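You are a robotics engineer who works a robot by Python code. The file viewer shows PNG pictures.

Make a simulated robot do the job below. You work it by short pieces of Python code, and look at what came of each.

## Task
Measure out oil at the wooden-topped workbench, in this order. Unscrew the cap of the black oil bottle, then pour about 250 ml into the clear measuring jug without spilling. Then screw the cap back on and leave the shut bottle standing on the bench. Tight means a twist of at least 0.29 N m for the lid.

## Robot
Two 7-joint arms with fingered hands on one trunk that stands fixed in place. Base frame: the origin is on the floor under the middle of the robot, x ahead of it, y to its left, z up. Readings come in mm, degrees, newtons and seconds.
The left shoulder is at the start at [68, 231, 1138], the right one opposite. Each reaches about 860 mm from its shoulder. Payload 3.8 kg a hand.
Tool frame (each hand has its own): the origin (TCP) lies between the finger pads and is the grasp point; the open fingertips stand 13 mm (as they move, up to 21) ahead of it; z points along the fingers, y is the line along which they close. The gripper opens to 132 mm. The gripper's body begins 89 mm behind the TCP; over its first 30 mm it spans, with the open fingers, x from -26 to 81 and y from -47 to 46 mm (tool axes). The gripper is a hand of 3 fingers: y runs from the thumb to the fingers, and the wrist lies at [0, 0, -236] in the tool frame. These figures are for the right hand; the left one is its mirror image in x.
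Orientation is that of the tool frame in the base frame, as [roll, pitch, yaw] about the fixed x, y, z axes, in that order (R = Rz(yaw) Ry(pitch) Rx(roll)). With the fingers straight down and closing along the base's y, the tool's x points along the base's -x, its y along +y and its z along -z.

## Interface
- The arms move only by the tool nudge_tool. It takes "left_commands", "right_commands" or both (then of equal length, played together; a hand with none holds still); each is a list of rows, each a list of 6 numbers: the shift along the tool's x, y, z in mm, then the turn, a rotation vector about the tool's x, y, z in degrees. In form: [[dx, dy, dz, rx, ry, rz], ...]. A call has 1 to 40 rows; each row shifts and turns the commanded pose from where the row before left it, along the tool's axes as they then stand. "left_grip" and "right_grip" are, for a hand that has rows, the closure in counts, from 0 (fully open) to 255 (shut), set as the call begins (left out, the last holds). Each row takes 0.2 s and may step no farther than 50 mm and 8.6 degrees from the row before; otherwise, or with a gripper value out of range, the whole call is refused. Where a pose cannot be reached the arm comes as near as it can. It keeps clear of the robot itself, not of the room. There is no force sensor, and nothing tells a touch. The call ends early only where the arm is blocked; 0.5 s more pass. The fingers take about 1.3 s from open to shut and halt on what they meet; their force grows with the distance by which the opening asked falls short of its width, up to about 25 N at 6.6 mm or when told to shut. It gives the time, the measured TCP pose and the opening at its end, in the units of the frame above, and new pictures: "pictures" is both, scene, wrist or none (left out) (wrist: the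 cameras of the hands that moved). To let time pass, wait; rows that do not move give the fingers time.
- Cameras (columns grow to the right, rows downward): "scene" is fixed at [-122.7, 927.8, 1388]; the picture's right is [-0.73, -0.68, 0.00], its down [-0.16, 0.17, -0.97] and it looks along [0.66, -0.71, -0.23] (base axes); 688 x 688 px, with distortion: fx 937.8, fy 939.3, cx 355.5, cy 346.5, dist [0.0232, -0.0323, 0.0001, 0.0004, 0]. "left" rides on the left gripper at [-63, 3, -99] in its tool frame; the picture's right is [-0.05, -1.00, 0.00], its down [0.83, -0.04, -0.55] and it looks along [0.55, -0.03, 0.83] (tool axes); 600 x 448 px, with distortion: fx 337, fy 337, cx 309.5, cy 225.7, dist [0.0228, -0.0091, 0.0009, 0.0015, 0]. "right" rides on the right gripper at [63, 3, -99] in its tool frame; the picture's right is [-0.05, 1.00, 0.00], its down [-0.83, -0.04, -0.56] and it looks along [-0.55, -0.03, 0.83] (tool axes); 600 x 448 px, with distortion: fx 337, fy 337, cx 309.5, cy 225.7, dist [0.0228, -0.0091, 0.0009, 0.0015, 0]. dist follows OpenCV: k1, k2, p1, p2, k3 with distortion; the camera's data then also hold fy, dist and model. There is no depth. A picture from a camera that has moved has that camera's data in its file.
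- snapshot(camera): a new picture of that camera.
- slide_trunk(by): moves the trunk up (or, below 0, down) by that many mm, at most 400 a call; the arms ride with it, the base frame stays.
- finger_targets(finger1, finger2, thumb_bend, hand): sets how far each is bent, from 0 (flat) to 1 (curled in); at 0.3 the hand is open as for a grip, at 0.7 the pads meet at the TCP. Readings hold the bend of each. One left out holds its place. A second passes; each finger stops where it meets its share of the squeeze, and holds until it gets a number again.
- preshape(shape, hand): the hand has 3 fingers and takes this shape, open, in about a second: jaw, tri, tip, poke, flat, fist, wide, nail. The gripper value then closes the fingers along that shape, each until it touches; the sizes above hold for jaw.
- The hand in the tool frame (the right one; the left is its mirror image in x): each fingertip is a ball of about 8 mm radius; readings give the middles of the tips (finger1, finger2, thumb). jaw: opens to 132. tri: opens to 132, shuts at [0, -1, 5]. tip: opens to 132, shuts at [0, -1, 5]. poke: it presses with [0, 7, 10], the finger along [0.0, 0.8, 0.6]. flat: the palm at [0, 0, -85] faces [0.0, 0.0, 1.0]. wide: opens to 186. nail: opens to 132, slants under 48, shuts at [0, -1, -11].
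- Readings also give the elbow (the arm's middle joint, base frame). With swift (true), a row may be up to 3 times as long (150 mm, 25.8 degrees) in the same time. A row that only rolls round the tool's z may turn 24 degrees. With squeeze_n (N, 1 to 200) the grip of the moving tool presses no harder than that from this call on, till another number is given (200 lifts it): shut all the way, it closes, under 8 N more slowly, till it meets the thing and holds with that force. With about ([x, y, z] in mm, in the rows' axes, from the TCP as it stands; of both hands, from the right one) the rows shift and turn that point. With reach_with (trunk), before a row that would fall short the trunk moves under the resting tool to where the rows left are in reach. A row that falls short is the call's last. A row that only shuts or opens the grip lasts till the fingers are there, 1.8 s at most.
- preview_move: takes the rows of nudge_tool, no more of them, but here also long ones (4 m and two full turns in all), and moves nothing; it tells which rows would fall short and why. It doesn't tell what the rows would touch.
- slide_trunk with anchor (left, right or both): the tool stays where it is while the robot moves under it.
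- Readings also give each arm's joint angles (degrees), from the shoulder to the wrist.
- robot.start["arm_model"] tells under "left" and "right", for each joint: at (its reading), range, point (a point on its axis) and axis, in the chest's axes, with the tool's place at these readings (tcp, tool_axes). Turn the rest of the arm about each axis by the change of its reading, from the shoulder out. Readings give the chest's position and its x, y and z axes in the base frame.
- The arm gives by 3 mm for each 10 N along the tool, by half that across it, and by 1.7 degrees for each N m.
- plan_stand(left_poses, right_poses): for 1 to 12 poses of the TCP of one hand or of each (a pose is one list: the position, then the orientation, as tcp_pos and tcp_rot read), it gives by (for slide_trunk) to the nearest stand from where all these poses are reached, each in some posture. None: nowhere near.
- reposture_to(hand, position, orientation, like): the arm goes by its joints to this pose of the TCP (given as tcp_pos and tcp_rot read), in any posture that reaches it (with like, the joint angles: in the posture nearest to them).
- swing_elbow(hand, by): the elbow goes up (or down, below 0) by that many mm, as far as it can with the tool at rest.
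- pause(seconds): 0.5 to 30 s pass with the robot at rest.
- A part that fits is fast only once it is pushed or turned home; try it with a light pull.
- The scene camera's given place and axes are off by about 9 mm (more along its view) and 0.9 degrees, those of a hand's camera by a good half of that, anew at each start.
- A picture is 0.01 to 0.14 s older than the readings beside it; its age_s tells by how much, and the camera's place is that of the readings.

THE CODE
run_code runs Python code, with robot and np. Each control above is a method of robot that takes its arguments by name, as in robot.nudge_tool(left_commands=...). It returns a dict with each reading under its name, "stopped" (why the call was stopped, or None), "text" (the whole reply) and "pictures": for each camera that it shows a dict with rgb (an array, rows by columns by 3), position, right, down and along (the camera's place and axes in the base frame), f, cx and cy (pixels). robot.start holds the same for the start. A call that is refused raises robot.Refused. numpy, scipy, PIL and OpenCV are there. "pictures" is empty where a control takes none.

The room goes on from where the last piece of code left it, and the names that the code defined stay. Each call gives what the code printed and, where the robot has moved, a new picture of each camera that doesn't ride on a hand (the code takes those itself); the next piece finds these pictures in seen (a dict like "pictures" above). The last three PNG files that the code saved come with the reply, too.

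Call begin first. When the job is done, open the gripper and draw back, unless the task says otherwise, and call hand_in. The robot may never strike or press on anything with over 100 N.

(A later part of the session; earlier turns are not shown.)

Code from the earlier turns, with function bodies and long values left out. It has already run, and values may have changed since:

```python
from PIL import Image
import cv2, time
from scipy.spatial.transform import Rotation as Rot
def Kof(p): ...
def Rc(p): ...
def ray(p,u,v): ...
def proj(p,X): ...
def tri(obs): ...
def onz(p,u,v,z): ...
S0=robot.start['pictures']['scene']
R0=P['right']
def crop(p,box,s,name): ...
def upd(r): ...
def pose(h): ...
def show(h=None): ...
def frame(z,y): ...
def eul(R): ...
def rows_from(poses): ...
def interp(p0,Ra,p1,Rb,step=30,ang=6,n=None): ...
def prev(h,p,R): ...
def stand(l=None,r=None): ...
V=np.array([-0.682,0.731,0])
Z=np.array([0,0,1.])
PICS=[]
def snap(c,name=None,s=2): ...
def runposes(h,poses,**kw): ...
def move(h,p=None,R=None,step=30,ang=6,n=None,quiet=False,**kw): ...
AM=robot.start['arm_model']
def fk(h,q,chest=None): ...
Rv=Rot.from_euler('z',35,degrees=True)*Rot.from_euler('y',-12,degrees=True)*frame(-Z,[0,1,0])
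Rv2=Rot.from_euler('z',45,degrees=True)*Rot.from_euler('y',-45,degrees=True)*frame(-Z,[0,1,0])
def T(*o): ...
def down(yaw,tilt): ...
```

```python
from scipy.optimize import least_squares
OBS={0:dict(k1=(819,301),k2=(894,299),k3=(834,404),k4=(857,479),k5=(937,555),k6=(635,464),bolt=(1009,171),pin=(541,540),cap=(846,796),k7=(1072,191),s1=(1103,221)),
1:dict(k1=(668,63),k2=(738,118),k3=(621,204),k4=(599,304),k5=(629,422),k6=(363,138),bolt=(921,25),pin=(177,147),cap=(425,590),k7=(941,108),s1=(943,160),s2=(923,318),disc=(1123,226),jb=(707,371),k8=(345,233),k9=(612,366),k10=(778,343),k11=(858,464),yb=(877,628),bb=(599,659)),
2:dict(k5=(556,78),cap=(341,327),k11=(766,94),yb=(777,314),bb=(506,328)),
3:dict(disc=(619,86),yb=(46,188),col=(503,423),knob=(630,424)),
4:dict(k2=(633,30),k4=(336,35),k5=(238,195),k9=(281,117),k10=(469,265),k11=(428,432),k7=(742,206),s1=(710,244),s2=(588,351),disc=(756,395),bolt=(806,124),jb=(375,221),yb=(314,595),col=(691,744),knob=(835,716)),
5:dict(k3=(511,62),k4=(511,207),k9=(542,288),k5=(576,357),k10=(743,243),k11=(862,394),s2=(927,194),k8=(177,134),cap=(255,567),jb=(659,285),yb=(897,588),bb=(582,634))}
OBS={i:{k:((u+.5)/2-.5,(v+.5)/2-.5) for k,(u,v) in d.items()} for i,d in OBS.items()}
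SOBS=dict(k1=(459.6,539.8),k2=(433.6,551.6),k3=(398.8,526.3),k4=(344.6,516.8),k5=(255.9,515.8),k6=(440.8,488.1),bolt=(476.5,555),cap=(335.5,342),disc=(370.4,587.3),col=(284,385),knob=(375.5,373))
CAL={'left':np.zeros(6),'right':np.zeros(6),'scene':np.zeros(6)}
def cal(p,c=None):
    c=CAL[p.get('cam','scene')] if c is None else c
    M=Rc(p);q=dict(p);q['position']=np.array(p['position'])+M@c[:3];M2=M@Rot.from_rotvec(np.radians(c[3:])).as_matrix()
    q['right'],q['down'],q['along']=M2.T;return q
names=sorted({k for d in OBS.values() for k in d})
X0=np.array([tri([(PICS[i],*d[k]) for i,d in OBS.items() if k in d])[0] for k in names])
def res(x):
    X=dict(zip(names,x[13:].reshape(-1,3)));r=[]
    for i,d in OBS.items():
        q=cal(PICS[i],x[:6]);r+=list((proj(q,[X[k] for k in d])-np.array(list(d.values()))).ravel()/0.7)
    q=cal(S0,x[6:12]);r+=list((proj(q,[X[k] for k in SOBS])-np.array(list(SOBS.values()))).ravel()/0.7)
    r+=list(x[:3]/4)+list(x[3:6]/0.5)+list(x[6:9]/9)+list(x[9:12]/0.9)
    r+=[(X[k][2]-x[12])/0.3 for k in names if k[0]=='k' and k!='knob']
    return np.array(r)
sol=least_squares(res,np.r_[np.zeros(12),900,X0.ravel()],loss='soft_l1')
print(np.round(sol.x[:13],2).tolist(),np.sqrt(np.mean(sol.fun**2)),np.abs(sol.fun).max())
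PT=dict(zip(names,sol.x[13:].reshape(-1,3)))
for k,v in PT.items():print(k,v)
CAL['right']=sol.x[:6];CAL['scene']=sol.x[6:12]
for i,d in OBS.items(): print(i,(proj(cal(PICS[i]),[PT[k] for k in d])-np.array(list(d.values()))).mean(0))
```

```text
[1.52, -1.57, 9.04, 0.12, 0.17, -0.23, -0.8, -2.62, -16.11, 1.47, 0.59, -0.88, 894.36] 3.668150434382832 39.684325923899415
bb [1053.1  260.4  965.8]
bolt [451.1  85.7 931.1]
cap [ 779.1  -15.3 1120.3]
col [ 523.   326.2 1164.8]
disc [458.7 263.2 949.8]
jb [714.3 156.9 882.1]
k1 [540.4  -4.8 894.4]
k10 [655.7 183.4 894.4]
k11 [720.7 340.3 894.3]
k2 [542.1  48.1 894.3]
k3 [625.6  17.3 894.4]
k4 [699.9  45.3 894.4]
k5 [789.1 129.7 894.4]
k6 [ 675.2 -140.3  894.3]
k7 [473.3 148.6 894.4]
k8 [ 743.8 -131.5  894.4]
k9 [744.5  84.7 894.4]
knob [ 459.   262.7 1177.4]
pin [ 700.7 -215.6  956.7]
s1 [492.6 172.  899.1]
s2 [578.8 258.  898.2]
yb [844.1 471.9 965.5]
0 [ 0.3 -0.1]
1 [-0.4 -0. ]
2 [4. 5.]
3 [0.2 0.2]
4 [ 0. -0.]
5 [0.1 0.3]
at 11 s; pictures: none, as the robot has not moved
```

```python
for i,d in OBS.items():
    e=proj(cal(PICS[i]),[PT[k] for k in d])-np.array(list(d.values()))
    print(i,PICS[i]['age_s'],{k:np.round(x,1).tolist() for k,x in zip(d,e)})
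e=proj(cal(S0),[PT[k] for k in SOBS])-np.array(list(SOBS.values()));print({k:np.round(x,1).tolist() for k,x in zip(SOBS,e)})
for p in PICS:
    t,R=p['tcp'];print(R.inv().apply(np.array(p['position'])-t),np.round(R.inv().apply(p['along']),3).tolist())
```

```text
0 0.019 {'k1': [0.2, -0.1], 'k2': [0.2, 0.3], 'k3': [0.5, -0.3], 'k4': [0.1, -0.0], 'k5': [0.0, 0.0], 'k6': [0.4, -0.5], 'bolt': [0.2, 0.0], 'pin': [0.4, -0.4], 'cap': [0.8, 0.2], 'k7': [0.1, -0.2], 's1': [0.2, -0.0]}
1 0.025 {'k1': [-0.2, -0.0], 'k2': [-0.6, -0.3], 'k3': [-0.3, 0.0], 'k4': [-0.2, 0.2], 'k5': [-0.3, 0.0], 'k6': [-0.3, 0.2], 'bolt': [-0.9, -0.4], 'pin': [-0.3, 0.1], 'cap': [-0.2, -0.5], 'k7': [-0.3, 0.0], 's1': [-0.4, -0.2], 's2': [-0.3, 0.0], 'disc': [-1.2, 0.6], 'jb': [-1.6, -1.0], 'k8': [-0.3, 0.1], 'k9': [-0.1, 0.2], 'k10': [-0.1, 0.0], 'k11': [-0.2, -0.1], 'yb': [-0.1, 0.2], 'bb': [0.2, 0.2]}
2 0.023 {'k5': [0.1, -0.9], 'cap': [-0.1, -1.4], 'k11': [19.3, 27.8], 'yb': [0.5, -0.1], 'bb': [0.0, -0.2]}
3 0.03 {'disc': [0.5, 0.1], 'yb': [0.0, 0.5], 'col': [0.4, 0.1], 'knob': [-0.1, 0.1]}
4 0.035 {'k2': [0.2, 0.3], 'k4': [0.1, 0.0], 'k5': [0.0, -0.2], 'k9': [0.2, -0.5], 'k10': [-0.1, -0.2], 'k11': [-0.4, -0.3], 'k7': [0.0, 0.1], 's1': [0.1, 0.2], 's2': [-0.0, 0.2], 'disc': [0.4, 0.8], 'bolt': [0.2, 0.4], 'jb': [0.3, 0.5], 'yb': [-0.8, -1.3], 'col': [-0.1, -0.4], 'knob': [0.1, -0.0]}
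5 0.042 {'k3': [-0.1, 0.0], 'k4': [-0.1, 0.0], 'k9': [0.4, 0.3], 'k5': [0.2, 0.6], 'k10': [0.3, 0.0], 'k11': [-0.1, -0.3], 's2': [0.1, -0.1], 'k8': [0.2, -0.1], 'cap': [-0.0, 2.8], 'jb': [0.0, 0.4], 'yb': [0.2, -0.2], 'bb': [-0.2, 0.0]}
{'k1': [-0.0, -0.0], 'k2': [-0.0, -0.1], 'k3': [0.0, -0.0], 'k4': [0.0, 0.1], 'k5': [-0.2, 0.1], 'k6': [0.1, -0.3], 'bolt': [-0.1, 0.0], 'cap': [0.2, 0.1], 'disc': [0.3, 0.3], 'col': [-0.2, -0.2], 'knob': [0.0, 0.0]}
[  62.2    5.1 -100.2] [-0.556, -0.03, 0.831]
[  62.3    5.3 -100. ] [-0.553, -0.029, 0.833]
[ 62.4   5.2 -98. ] [-0.556, -0.032, 0.831]
[ 61.6   3.8 -98.8] [-0.555, -0.027, 0.831]
[ 61.6   4.4 -99.2] [-0.554, -0.025, 0.832]
[ 62.3   4.8 -98.3] [-0.554, -0.029, 0.832]
at 11 s; pictures: none, as the robot has not moved
```

```python
del OBS[2]['k11']
sol=least_squares(res,sol.x,loss='soft_l1')
print(np.round(sol.x[:13],2).tolist(),np.sqrt(np.mean(sol.fun**2)),np.abs(sol.fun).max())
PT=dict(zip(names,sol.x[13:].reshape(-1,3)));CAL['right']=sol.x[:6];CAL['scene']=sol.x[6:12];ZB=sol.x[12]
print({k:v.round(0).tolist() for k,v in PT.items()})
SC=cal(S0)
def C(i): return cal(PICS[i])
h,e=tri([(SC,283,177),(C(3),733/2,684/2)]);print('lamp hinge',h,e)
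o,d=ray(SC,580,183); t=((h-o)@V)/(d@V);print('lamp end',o+t*d)
def ortho(p,z,x0=350,x1=1000,y0=-350,y1=450,s=1.5):
    xs=x1-np.arange(int((x1-x0)*s))/s; ys=y1-np.arange(int((y1-y0)*s))/s
    Xg,Yg=np.meshgrid(xs,ys,indexing='ij');Pn=np.stack([Xg,Yg,np.full_like(Xg,z)],-1).reshape(-1,3)
    Xc=(Pn-p['position'])@Rc(p);n=Xc[:,:2]/Xc[:,2:];r2=(n**2).sum(1,keepdims=True);k=p['dist']
    nd=n*(1+k[0]*r2+k[1]*r2**2);uv=(nd*[p['f'],p['fy']]+[p['cx'],p['cy']]).astype(np.float32);uv[(Xc[:,2]<10)|(r2[:,0]>2.5)]=-10
    im=cv2.remap(p['rgb'],uv[:,0].reshape(Xg.shape),uv[:,1].reshape(Xg.shape),cv2.INTER_CUBIC)
    for x in range(int(np.ceil(x0/50))*50,x1,50):
        cv2.line(im,(0,int((x1-x)*s)),(im.shape[1],int((x1-x)*s)),(0,0,255),1);cv2.putText(im,str(x),(2,int((x1-x)*s)-2),0,.45,(255,255,0),1)
    for y in range(int(np.ceil(y0/50))*50,y1,50):
        cv2.line(im,(int((y1-y)*s),0),(int((y1-y)*s),im.shape[0]),(0,0,255),1);cv2.putText(im,str(y),(int((y1-y)*s)+2,12),0,.45,(255,255,0),1)
    return im
Image.fromarray(ortho(C(1),ZB)).save('a.png');Image.fromarray(ortho(C(0),ZB)).save('b.png')
Image.fromarray(ortho(C(4),ZB,100,900,-50,700,1.4)).save('c.png')
```

```text
[1.64, -1.08, 8.59, 0.1, 0.19, -0.28, -0.0, -2.6, -15.24, 1.51, 0.55, -0.92, 895.6] 0.6218367902986108 3.9654303374851456
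{'bb': [1054.0, 262.0, 966.0], 'bolt': [451.0, 86.0, 932.0], 'cap': [779.0, -15.0, 1121.0], 'col': [523.0, 326.0, 1166.0], 'disc': [459.0, 263.0, 951.0], 'jb': [714.0, 157.0, 883.0], 'k1': [540.0, -5.0, 896.0], 'k10': [655.0, 183.0, 896.0], 'k11': [720.0, 341.0, 896.0], 'k2': [542.0, 48.0, 896.0], 'k3': [625.0, 17.0, 896.0], 'k4': [700.0, 45.0, 896.0], 'k5': [789.0, 130.0, 896.0], 'k6': [675.0, -140.0, 896.0], 'k7': [473.0, 148.0, 896.0], 'k8': [744.0, -131.0, 896.0], 'k9': [744.0, 85.0, 896.0], 'knob': [459.0, 263.0, 1178.0], 'pin': [701.0, -215.0, 958.0], 's1': [492.0, 172.0, 900.0], 's2': [579.0, 258.0, 899.0], 'yb': [845.0, 474.0, 965.0]}
lamp hinge [ 219.8  609.8 1379.2] [0.2, 0.2]
lamp end [ 110.3  507.7 1378.6]
at 11 s; pictures: a.png, b.png, c.png
```

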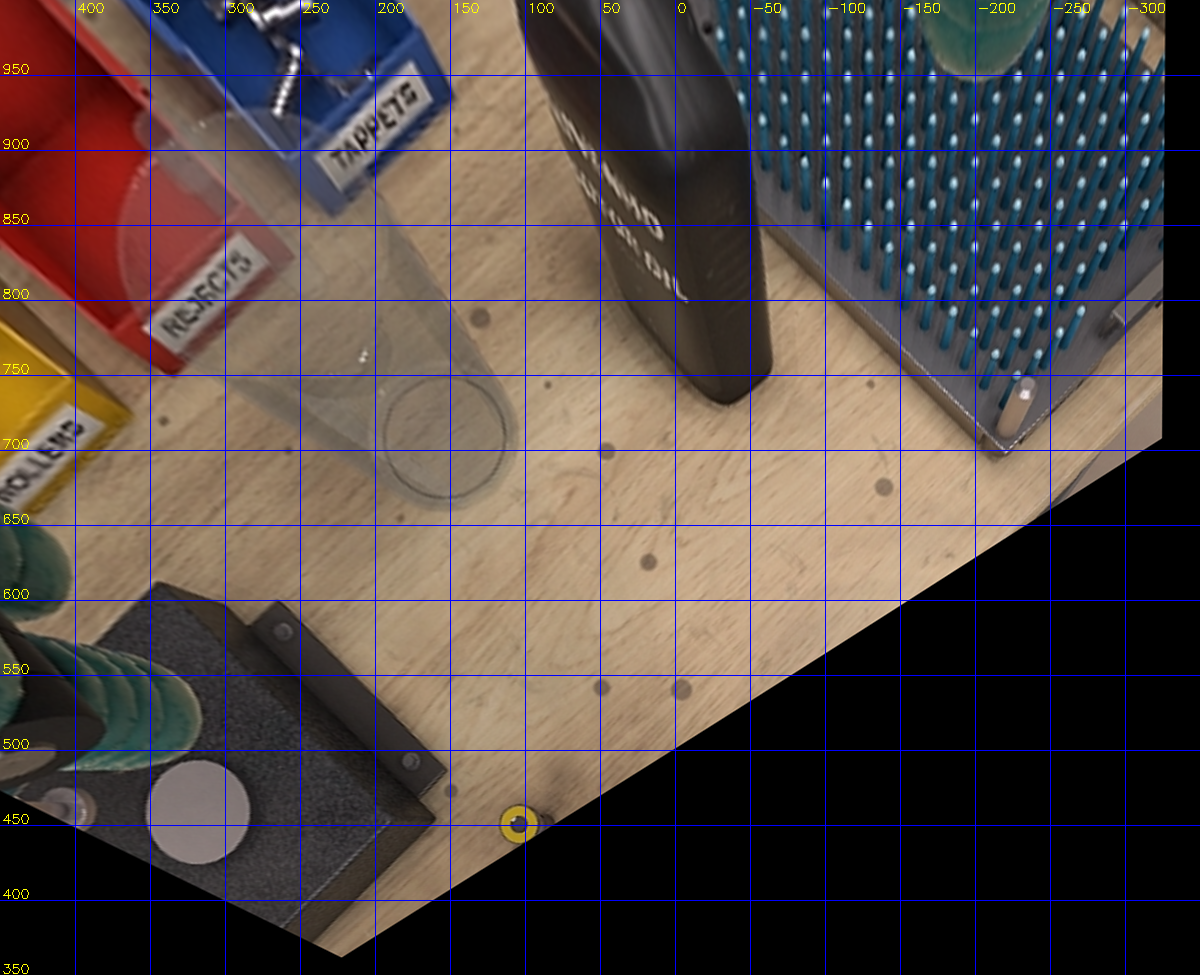

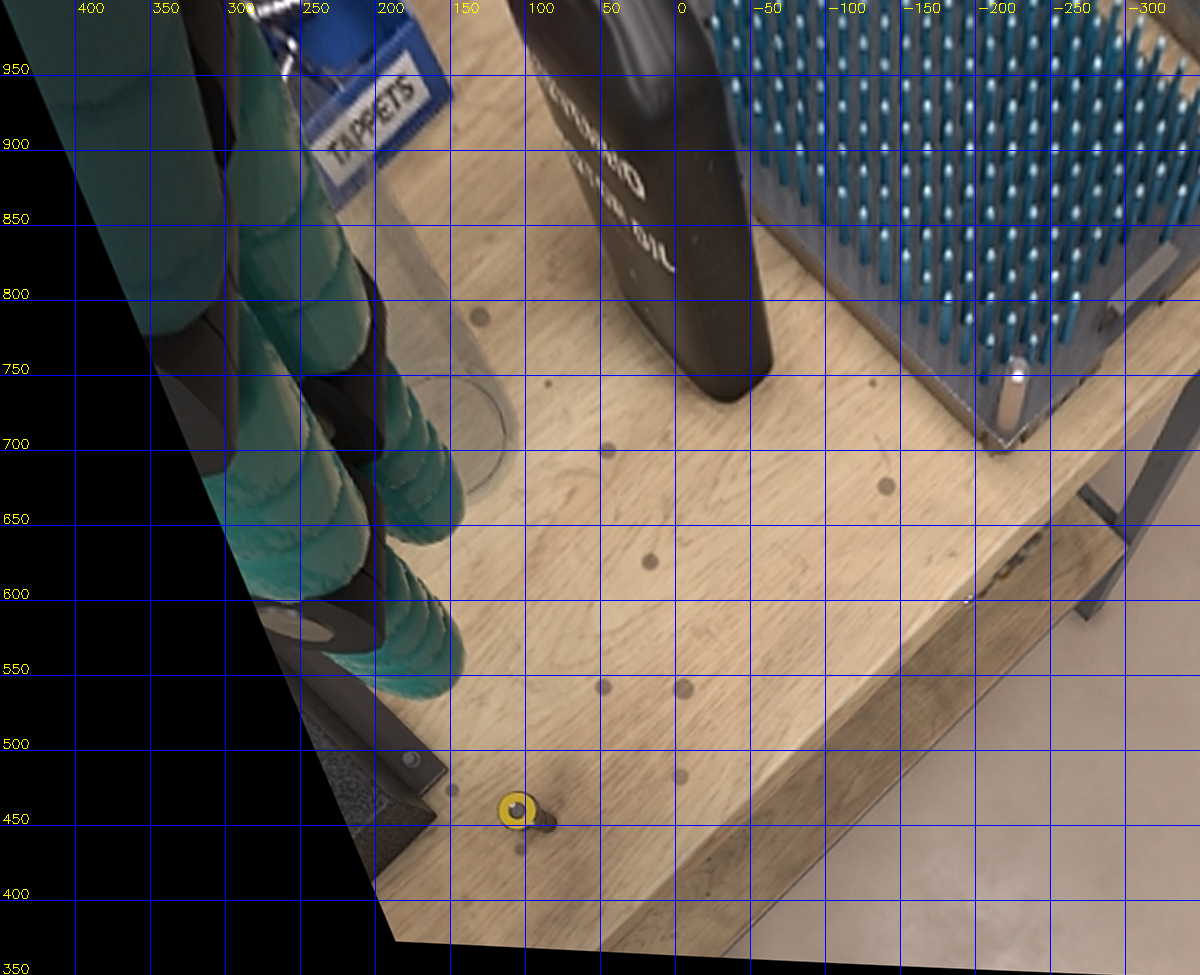

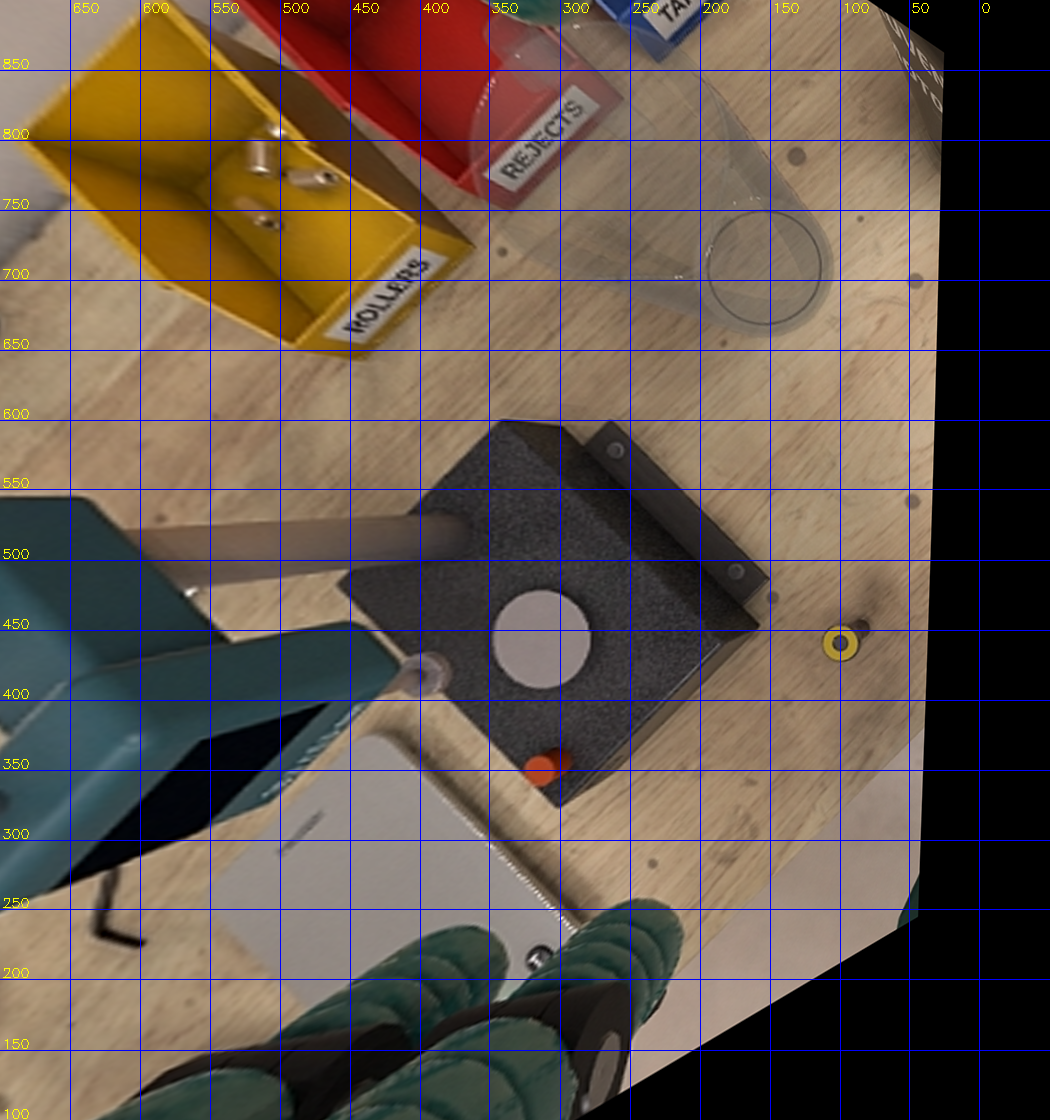

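```python
def ik(h,p,R,q0,w=0.02):
    rg=np.array(AM[h]['range']);q0=np.clip(np.array(q0,float),rg[:,0]+.1,rg[:,1]-.1)
    def f(q):
        pp,RR,_=fk(h,q);return np.r_[pp-p,(RR*R.inv()).as_rotvec(degrees=True)*4,w*(q-q0)]
    s=least_squares(f,q0,bounds=(rg[:,0],rg[:,1]));return s.x,np.linalg.norm(s.fun[:6]),fk(h,s.x)[2][3]
def side(yaw,pitch=0,roll=0,up=True):
    a=np.radians(yaw);z=np.array([np.cos(a),np.sin(a),0]);v=np.array([-np.sin(a),np.cos(a),0])
    R=frame(z,-v if up else v)
    R=Rot.from_rotvec(v*np.radians(pitch))*R
    return Rot.from_rotvec(-z*np.radians(roll))*R
for up in(True,False):
  for q0 in ([60,20,0,70,0,30,0],[100,60,-60,70,-60,40,-60 if up else 110],[70,40,-30,70,60,-40,0]):
    print(up,q0);q=q0
    for nm,p,R in [('grasp',[779,-15,990],side(44,0,0,up)),('near',[540,-20,990],side(44,0,0,up)),('pour0',[760,10,1060],side(25,0,30,up)),('pour',[760,10,1080],side(25,0,95,up))]:
        q,e,el=ik('right',np.array(p),R,q);print('  ',nm,q,round(e,1),el)
```

```text
True [60, 20, 0, 70, 0, 30, 0]
   grasp [ 70.5   9.    7.9  65.8  66.6 -40.5  35.2] 0.0 [ 325.2 -222.   905.9]
   near [ 35.2  -4.    2.5 126.4  42.2 -59.3  58.5] 0.0 [ 146.6 -198.6  791.8]
   pour0 [ 69.9  -0.7   3.   84.5  11.9 -39.2  51.9] 0.0 [ 307.9 -168.2  896.7]
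   pour [ 74.9  20.2 -20.8  85.3   7.4 -37.9  22.7] 0.0 [ 346.6 -260.8  936.7]
True [100, 60, -60, 70, -60, 40, -60]
   grasp [  94.3   45.8  -77.6   66.9 -102.7  -13.5  -81.3] 0.0 [ 374.2 -350.4 1060.6]
   near [ 105.    67.5 -104.9  128.4  -42.9  -49.9 -141. ] 0.0 [ 326.9 -439.3 1140.1]
   pour0 [ 123.6   43.9 -112.    85.8  -15.6  -43.4 -164.6] 0.0 [ 384.6 -301.6 1196.5]
   pour [ 141.5   33.  -147.    77.1  -37.2  -38.9 -172. ] 49.9 [ 366.4 -232.6 1269.7]
True [70, 40, -30, 70, 60, -40, 0]
   grasp [ 70.7  20.1 -10.2  65.8  79.1 -29.1  41.3] 0.0 [ 333.7 -272.2  919.4]
   near [ 35.3   6.6  -3.8 126.4  41.2 -51.7  68.7] 0.0 [ 156.9 -253.9  792.1]
   pour0 [ 70.    5.3  -4.1  84.5  10.6 -38.   62. ] 0.0 [ 317.1 -196.7  899.7]
   pour [ 77.2  25.5 -27.7  85.5   5.6 -37.2  32.8] 0.0 [ 354.5 -282.4  954.5]
False [60, 20, 0, 70, 0, 30, 0]
   grasp [ 82.8  40.6 -53.1  66.5 -15.9   5.1  -5.9] 0.0 [ 360.5 -344.9 1003.5]
   near [ 61.3  60.2 -51.3 127.9 -17.2 -31.   -8.3] 0.0 [ 265.9 -464.3  979.9]
   pour0 [ 94.   43.2 -65.1  85.7  -8.6 -36.6 -31.7] 0.0 [ 378.6 -337.8 1059.8]
   pour [112.8  47.4 -91.4  86.6 -10.6 -39.4 -71. ] 0.0 [ 384.3 -330.9 1152.7]
False [100, 60, -60, 70, -60, 40, 110]
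   grasp [  94.8   45.9  -78.5   66.9 -101.5  -14.    98.2] 0.0 [ 374.7 -350.2 1062.6]
   near [ 105.3   67.5 -105.3  128.4  -43.   -50.1   39.2] 0.0 [ 327.3 -438.7 1141. ]
   pour0 [ 123.8   43.8 -112.2   85.8  -15.6  -43.5   15.6] 0.0 [ 384.6 -301.1 1197.2]
   pour [ 141.1   34.  -139.2   85.8  -13.7  -47.   -23.2] 0.0 [ 366.1 -234.7 1270.2]
False [70, 40, -30, 70, 60, -40, 0]
   grasp [ 85.   42.1 -58.1  66.6  19.8   5.1 -37.8] 0.0 [ 363.5 -348.  1015.3]
   near [ 50.9  51.2 -37.2 127.4   1.  -29.1 -35. ] 0.0 [ 239.9 -444.6  921.4]
   pour0 [ 84.4  36.9 -48.3  85.4  -3.7 -35.2 -52.3] 0.0 [ 368.2 -324.2 1005.4]
   pour [101.6  46.  -74.   86.5  -7.1 -37.7 -88.9] 0.0 [ 382.7 -339.8 1100.5]
at 11 s; pictures: none, as the robot has not moved
```

```python
move('right',[500,-200,1220],down(10,30))
Rt=side(20,10);pt=[560,-200,1170]
q,e,el=ik('right',np.array(pt),Rt,[60,20,-10,110,40,-30,60]);print(q,e,el)
r=upd(robot.reposture_to(hand='right',position=pt,orientation=eul(Rt),like=[float(a) for a in q]));show('right')
snap('right','a.png');
```

```text
right err [-0.2 -0.3 -1.8] [ 0.2 -0.1  0.3]
right [499.8, -200.3, 1218.2] [179.8, 30.1, -169.8] gap 131.7 q [152.5, 81.2, -88.0, 104.9, -72.6, 87.5, 137.2] el [225.8, -452.3, 1313.6] t 13.0
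[ 63.5  33.2  13.7 134.7  36.3 -92.2 106.4] 0.014545979847246291 [ 305.6 -364.3  926.4]
right [560.0, -200.4, 1170.4] [-178.8, -80.2, 18.8] gap 131.8 q [96.7, 99.8, -55.2, 136.6, 35.8, -43.7, 168.7] el [179.7, -528.6, 1197.2] t 16.7
pic 6 right
at 17 s; pictures: scene, a.png
```

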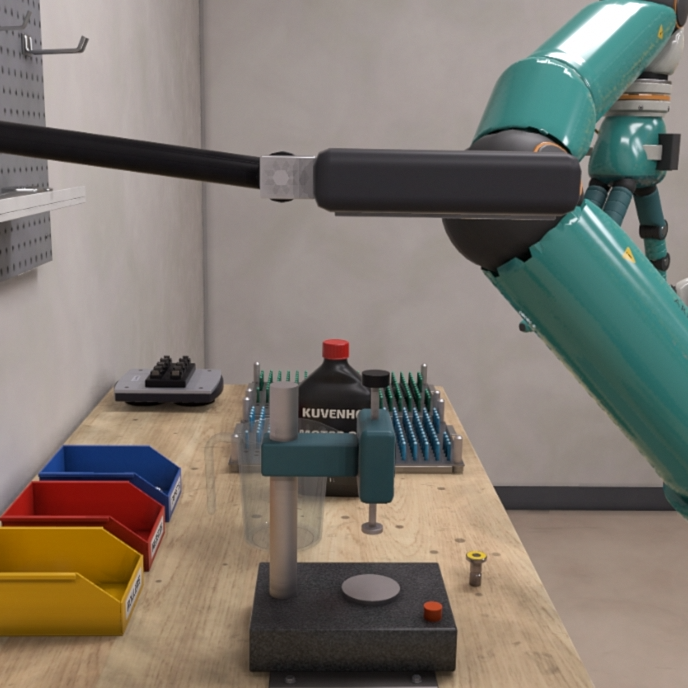

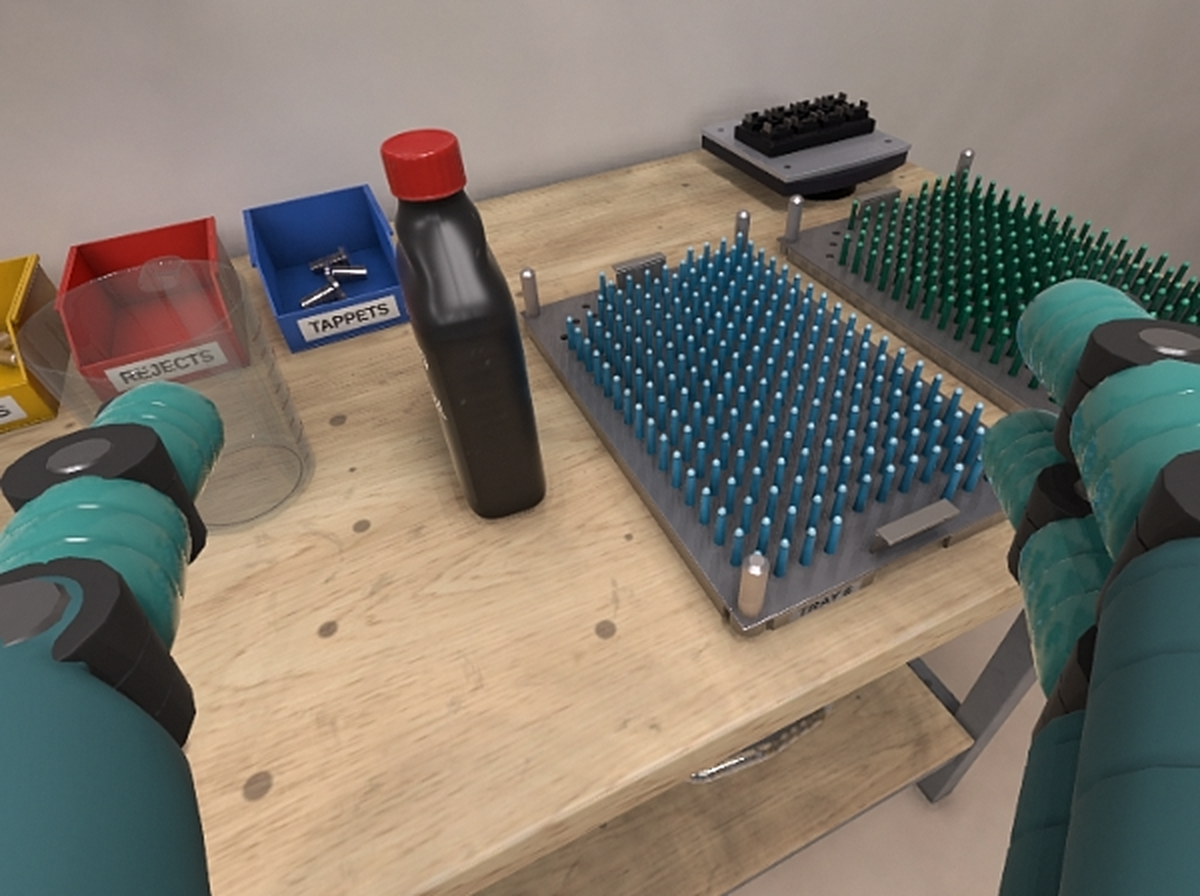

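```python
r=prev('right',[600,-20,1040],side(55))
if 'every row' in r['text']:
    move('right',[600,-20,1040],side(55)); p=snap('right','a.png')
    u,v=proj(cal(p),[708,154,970])[0];crop(p,(int(u-90),max(0,int(v-100)),int(u+90),int(v+90)),6,'b.png')
```

```text
every row is in reach
right fingertips at the last pose, as now bent (base frame): [[663.0, -58.0, 1051.0], [663.0, -59.0, 1027.0], [540.0, 26.0, 1039.0]]
right err [0.7 0.7 0.2] [-0.3  0.2  0.1]
right [600.7, -19.3, 1040.2] [177.0, -89.6, 58.1] gap 131.8 q [72.3, 62.5, -49.9, 111.0, 24.6, -6.9, 141.3] el [292.8, -461.2, 1030.3] t 18.7
pic 7 right
at 19 s; pictures: scene, a.png, b.png
```

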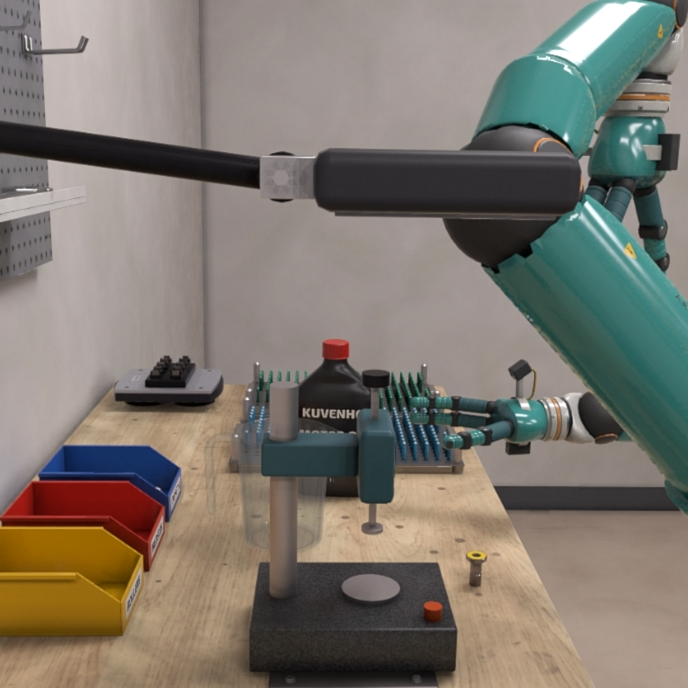

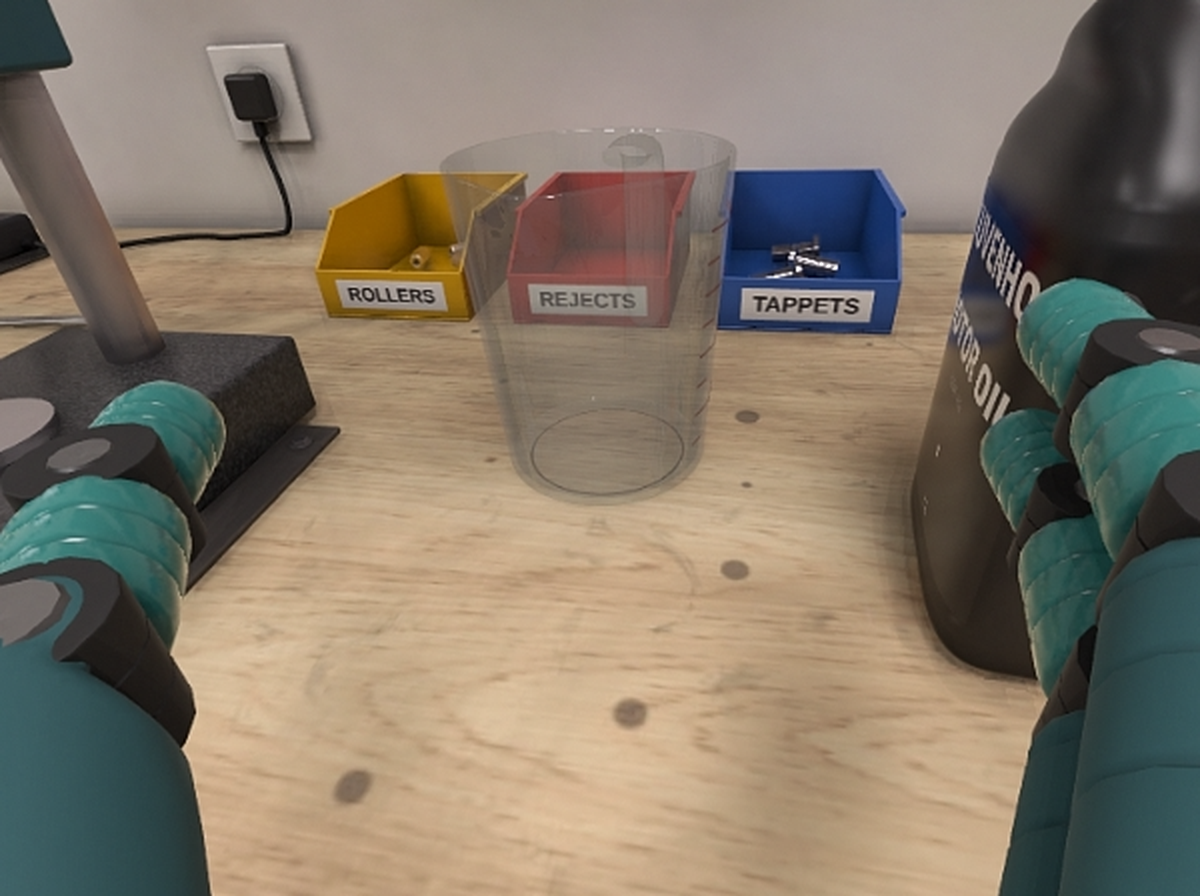

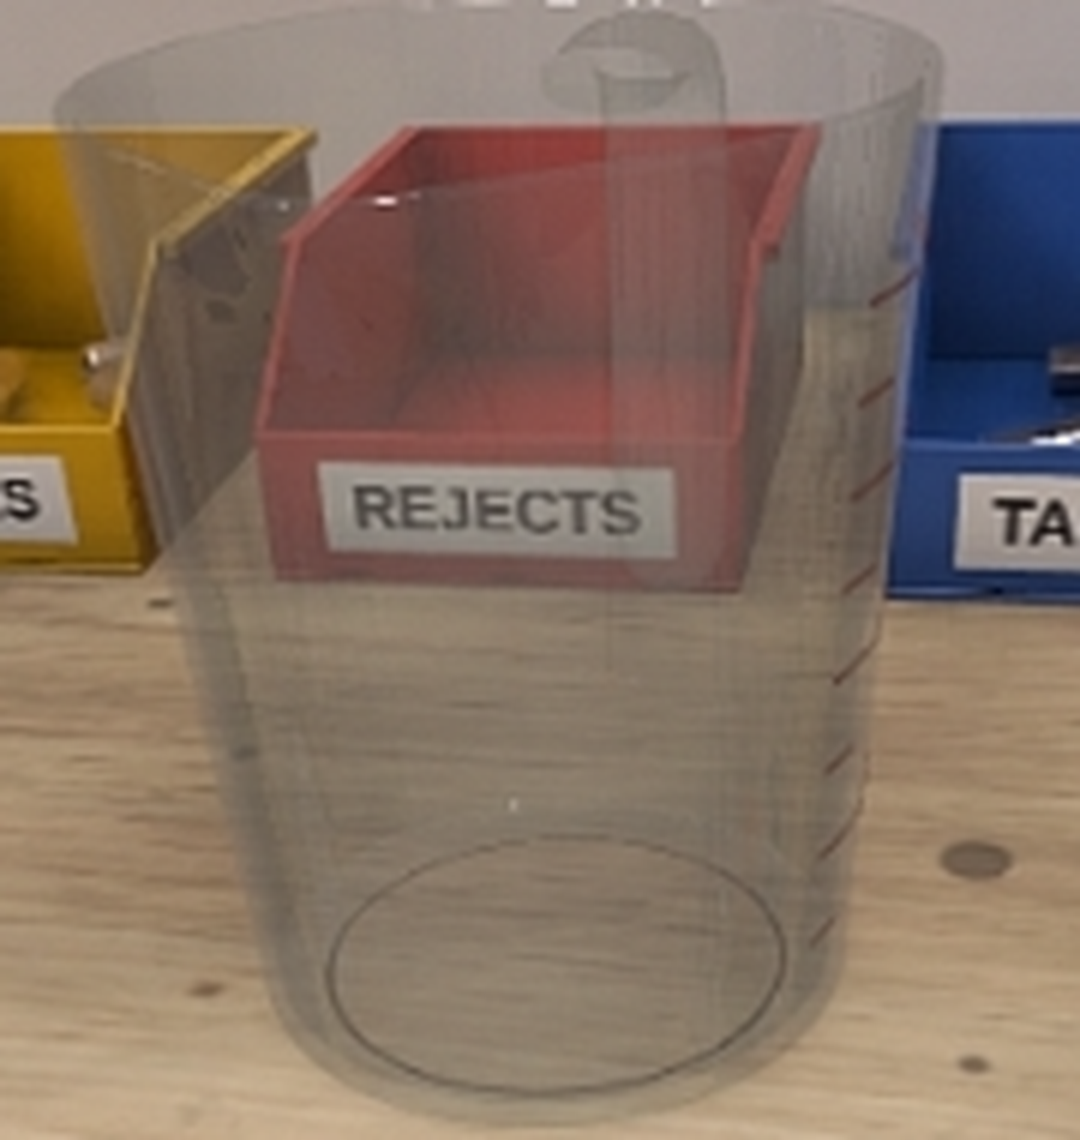

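```python
move('right',[635,45,1000],side(65,-5),step=20); p=snap('right','a.png')
u,v=proj(cal(p),[742,118,960])[0];crop(p,(int(u-90),max(0,int(v-120)),int(u+50),int(v+100)),5,'b.png')
print(u,v)
```

```text
right err [-0.7  0.5 -0.7] [ 0.2 -0.1 -0. ]
right [634.3, 45.5, 999.3] [0.2, -84.8, -115.2] gap 131.8 q [79.4, 49.5, -61.1, 88.7, 23.1, 14.3, 139.0] el [338.3, -391.1, 1009.5] t 20.2
pic 8 right
411.00369876659227 192.83668287975408
at 20 s; pictures: scene, a.png, b.png
```

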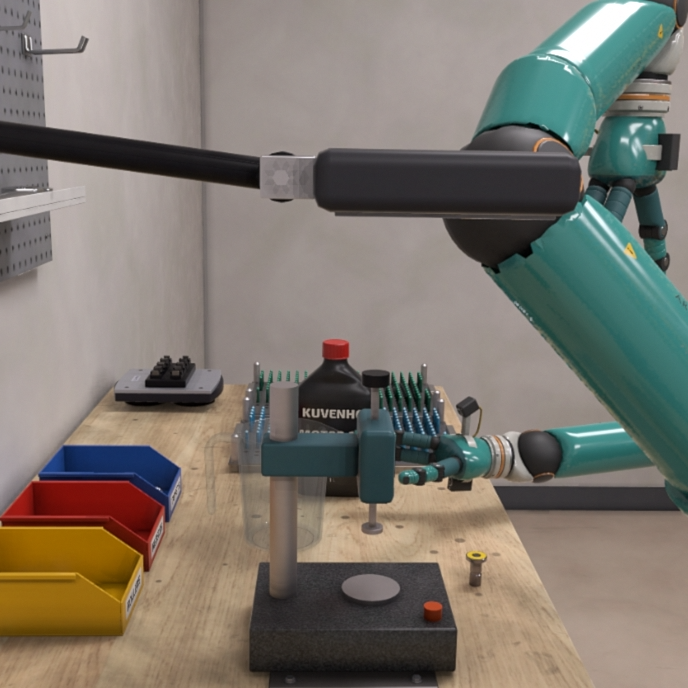

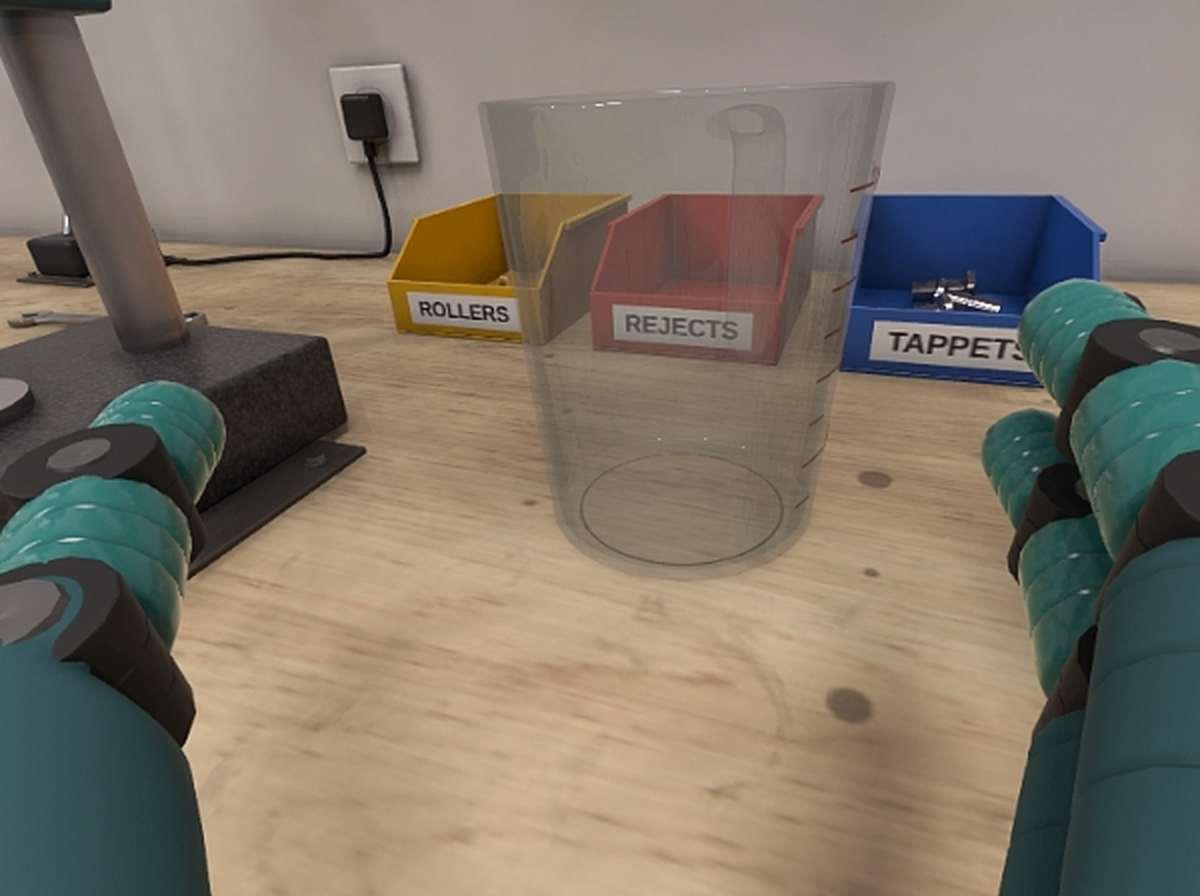

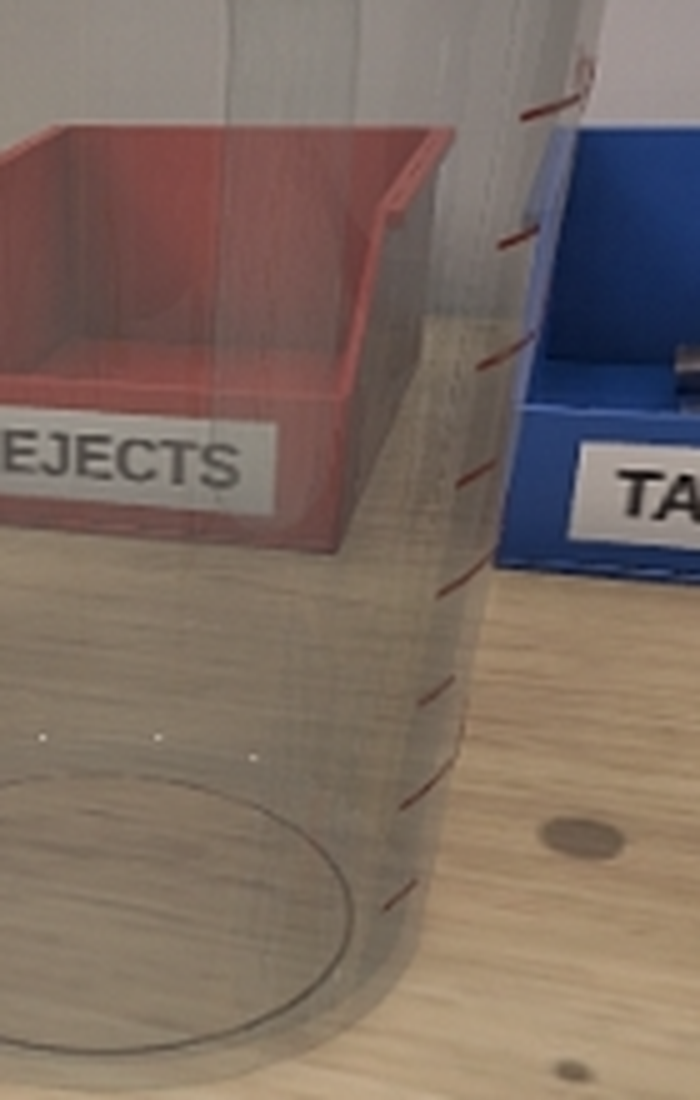

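```python
def h2(u,v): return ((u+.5)/2-.5,(v+.5)/2-.5)
def circfit(Ps):
    Ps=np.array(Ps)[:,:2];A=np.c_[2*Ps,np.ones(len(Ps))];s=np.linalg.lstsq(A,(Ps**2).sum(1),rcond=None)[0];return s[:2],np.sqrt(s[2]+s[:2]@s[:2])
ring={8:[(581,508),(783,508),(685,565),(680,453)],7:[(532,453),(684,449),(607,494),(610,409)],5:[(598,287),(721,283),(662,233),(657,337)],4:[(310,208),(442,232),(365,164),(385,279)]}
for i,pts in ring.items(): print(i,circfit([onz(C(i),*h2(*q),ZB) for q in pts]))
# silhouette: distance of rays from axis
def raxis(p,u,v,c):
    o,d=ray(p,u,v);t=((c-o[:2])@d[:2])/(d[:2]@d[:2]);X=o+t*d;return np.linalg.norm(X[:2]-c),X[2]
J=np.array([708.,154.])
for q in [(479,104),(521,330),(553,505),(895,84),(846,340),(812,510)]: print(q,np.round(raxis(C(8),*h2(*q),J),1))
for q in [(440,163),(480,330),(512,450),(737,152),(717,330),(703,450)]: print(q,np.round(raxis(C(7),*h2(*q),J),1))
m8=[(385,910),(401,808),(419,705),(437,597),(457,487),(478,368),(499,246),(521,118)]
m7=[(811,944),(818,860),(826,773),(835,683),(843,593),(852,499),(861,405),(871,304)]
u7,v7=proj(C(7),[708,154,970])[0];o7=(int(u7-90),max(0,int(v7-100)))
MK=[]
for a,b in zip(m8,m7):
    X,e=tri([(C(8),321+(a[0]+.5)/5-.5,72+(a[1]+.5)/5-.5),(C(7),o7[0]+(b[0]+.5)/6-.5,o7[1]+(b[1]+.5)/6-.5)]);MK.append(X);print(X,e,np.linalg.norm(X[:2]-J).round(1))
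```

```text
8 (array([715.3, 166.4]), np.float64(42.46036052385463))
7 (array([714.6, 167. ]), np.float64(41.65037336355698))
5 (array([708.8, 153.5]), np.float64(40.68094123209032))
4 (array([708.9, 153. ]), np.float64(40.38974964224674))
(479, 104) [  58.5 1047.8]
(521, 330) [ 54.2 980.8]
(553, 505) [ 50.  910.1]
(895, 84) [  59.4 1047.3]
(846, 340) [ 55.  975.4]
(812, 510) [ 50.3 908.5]
(440, 163) [  59.6 1049.6]
(480, 330) [ 55.6 979.5]
(512, 450) [ 50.2 913.2]
(737, 152) [  58. 1047.]
(717, 330) [ 52.9 971.8]
(703, 450) [ 48.1 905.1]
[734.4 118.1 914.5] [1.0, 1.0] 44.6
[723.5 104.  941.5] [0.9, 0.9] 52.4
[725.4 104.8 955.3] [0.9, 0.9] 52.2
[727.1 105.3 969.2] [0.8, 0.8] 52.3
[727.4 104.3 983.3] [0.9, 0.9] 53.3
[726.4 101.9 998. ] [0.9, 0.9] 55.3
[ 725.4   99.5 1011.6] [0.8, 0.8] 57.2
[ 727.   100.1 1024.1] [0.8, 0.8] 57.1
at 20 s; pictures: none, as the robot has not moved
```

```python
def addobs(i,d): OBS[i]={k:h2(*q) for k,q in d.items()}
addobs(6,dict(k5=(338,420),k9=(352,469),k4=(361,526),k3=(327,629),k1=(258,786),k6=(605,629),k8=(628,537),cap=(420,146),pin=(756,561)))
addobs(7,dict(k5=(747,416),k9=(746,485),k4=(734,569),k3=(630,712),k2=(352,787),k10=(491,460),s2=(298,443)))
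addobs(8,dict(k5=(874,479),k9=(871,572),k4=(849,705),k10=(529,503),s2=(316,459)))
for d in OBS.values(): d.pop('jb',None)
DP={}
def bundle():
    global PT,ZB,SC
    names=sorted({k for d in OBS.values() for k in d});ids=list(OBS)
    X0=np.array([PT[k] if k in PT else tri([(cal(PICS[i]),*d[k]) for i,d in OBS.items() if k in d])[0] for k in names])
    n=19+6*len(ids)
    def res(x):
        X=dict(zip(names,x[n:].reshape(-1,3)));r=[];cc={'right':x[:6],'left':x[6:12]}
        for j,i in enumerate(ids):
            d=OBS[i];dp=x[19+6*j:25+6*j]
            q=cal(PICS[i],cc[PICS[i]['cam']]+dp);r+=list((proj(q,[X[k] for k in d])-np.array(list(d.values()))).ravel()/0.4)
            r+=list(dp[:3]/0.6)+list(dp[3:]/0.12)
        q=cal(S0,x[12:18]);r+=list((proj(q,[X[k] for k in SOBS])-np.array(list(SOBS.values()))).ravel()/0.5)
        r+=list(x[:3]/4)+list(x[3:6]/0.5)+list(x[6:9]/4)+list(x[9:12]/0.5)+list(x[12:15]/9)+list(x[15:18]/0.9)
        r+=[(X[k][2]-x[18])/0.2 for k in names if k[0]=='k' and k!='knob']
        return np.array(r)
    s=least_squares(res,np.r_[CAL['right'],CAL['left'],CAL['scene'],ZB,np.zeros(6*len(ids)),X0.ravel()],loss='soft_l1',x_scale='jac')
    x=s.x;CAL['right'],CAL['left'],CAL['scene'],ZB=x[:6],x[6:12],x[12:18],x[18];PT=dict(zip(names,x[n:].reshape(-1,3)));SC=cal(S0)
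    for j,i in enumerate(ids):DP[i]=x[19+6*j:25+6*j]
    print(np.round(x[:19],2).tolist(),'rms',np.sqrt(np.mean(s.fun**2)),'max',np.abs(s.fun).max())
    for i in ids: print(i,np.round(DP[i],2).tolist(),np.abs(proj(C(i),[PT[k] for k in OBS[i]])-np.array(list(OBS[i].values()))).max().round(1))
def C(i): return cal(PICS[i],CAL[PICS[i]['cam']]+DP.get(i,0))
bundle();print({k:v.round(0).tolist() for k,v in PT.items()})
for i,pts in ring.items(): print(i,circfit([onz(C(i),*h2(*q),ZB) for q in pts]))
```

```text
[1.03, 1.33, 6.75, -0.02, 0.43, -0.32, 0.0, -0.0, 0.0, -0.0, -0.0, 0.0, 3.57, -8.03, -12.74, 1.44, 0.36, -1.03, 900.66] rms 0.6742166381353805 max 6.262814361923716
0 [0.2, -0.15, 0.22, 0.08, -0.01, -0.03] 0.3
1 [-0.58, -0.14, 0.17, 0.0, -0.02, -0.07] 0.9
2 [0.1, -0.21, 0.07, -0.03, 0.03, 0.11] 0.3
3 [-0.14, 0.18, 0.17, -0.13, 0.02, -0.01] 0.7
4 [0.17, 0.05, -0.16, 0.02, -0.11, 0.04] 0.9
5 [0.01, 0.22, -0.53, 0.04, 0.01, -0.09] 2.5
6 [-0.1, -0.06, -0.02, 0.02, 0.02, 0.0] 0.4
7 [0.64, 0.24, -0.23, -0.0, 0.17, 0.06] 0.6
8 [-0.25, -0.09, 0.28, -0.03, -0.05, -0.02] 0.5
{'bb': [1055.0, 265.0, 969.0], 'bolt': [451.0, 85.0, 937.0], 'cap': [780.0, -14.0, 1124.0], 'col': [522.0, 326.0, 1170.0], 'disc': [458.0, 262.0, 956.0], 'k1': [541.0, -5.0, 901.0], 'k10': [654.0, 183.0, 901.0], 'k11': [719.0, 341.0, 901.0], 'k2': [542.0, 48.0, 901.0], 'k3': [625.0, 18.0, 901.0], 'k4': [699.0, 46.0, 901.0], 'k5': [787.0, 131.0, 901.0], 'k6': [675.0, -138.0, 901.0], 'k7': [473.0, 148.0, 901.0], 'k8': [744.0, -129.0, 901.0], 'k9': [743.0, 86.0, 901.0], 'knob': [459.0, 262.0, 1182.0], 'pin': [703.0, -214.0, 960.0], 's1': [492.0, 172.0, 905.0], 's2': [577.0, 257.0, 906.0], 'yb': [842.0, 474.0, 970.0]}
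8 (array([708.8, 154.3]), np.float64(40.48613331460408))
7 (array([709.2, 153.8]), np.float64(40.17020113246369))
5 (array([707.9, 154.2]), np.float64(40.58015843286659))
4 (array([707.8, 153.3]), np.float64(40.22380758141303))
at 20 s; pictures: none, as the robot has not moved
```

```python
J=np.array([708.5,154.])
rz=[]
for i,qs in {8:[(479,104),(521,330),(553,505),(895,84),(846,340),(812,510)],7:[(440,163),(480,330),(512,450),(737,152),(717,330),(703,450)]}.items():
    for q in qs: rz.append(raxis(C(i),*h2(*q),J))
rz=np.array(rz);print(rz.T);cone=np.polyfit(rz[:,1]-ZB,rz[:,0],1);print(cone.round(4).tolist())
def oncone(p,u,v,dr=0,far=False):
    o,d=ray(p,u,v);ts=np.arange(50,1600,0.05);X=o+ts[:,None]*d
    ins=np.linalg.norm(X[:,:2]-J,axis=1)<np.polyval(cone,X[:,2]-ZB)+dr
    w=np.where(ins)[0]
    return X[w[-1 if far else 0]] if len(w) else None
hs=[]
for a,b in zip(m8,m7):
    X=oncone(C(8),321+(a[0]+.5)/5-.5,72+(a[1]+.5)/5-.5);X2=oncone(C(7),o7[0]+(b[0]+.5)/6-.5,o7[1]+(b[1]+.5)/6-.5);print(X,X2);hs.append(X[2]-ZB)
hs=np.array(hs);print(hs)
for wall in(1.5,2.5):
    rr=np.polyval(cone,(hs[1:]+hs[:-1])/2)-wall;print(np.pi*rr**2*np.diff(hs)/1000)
crop(PICS[6],(170,50,300,270),5,'a.png')
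```

```text
[[  59.8   55.3   50.8   59.5   55.4   50.8   59.    54.7   49.1   60.1   55.3   50.6]
 [1045.8  977.9  906.1 1045.7  972.7  904.9 1047.   975.8  908.5 1044.8  968.8  901.2]]
[0.0655, 50.1613]
[725.9 105.6 920.6] [726.  105.6 920.6]
[725.9 104.4 937.1] [726.1 104.5 936.6]
[726.3 103.5 952.4] [726.5 103.6 952. ]
[726.5 102.5 967.4] [727.  102.7 967. ]
[727.1 101.8 981.4] [727.3 101.9 981.2]
[727.4 100.9 995.6] [727.7 101.  995.1]
[ 727.7  100.1 1009. ] [ 728.   100.2 1008.2]
[ 727.8   99.2 1022.1] [ 728.5   99.5 1021.5]
[ 19.9  36.5  51.7  66.7  80.8  94.9 108.4 121.4]
[132.7 127.6 129.9 126.2 131.7 129.3 129.6]
[127.5 122.7 125.  121.5 126.9 124.7 125. ]
at 20 s; pictures: a.png
```

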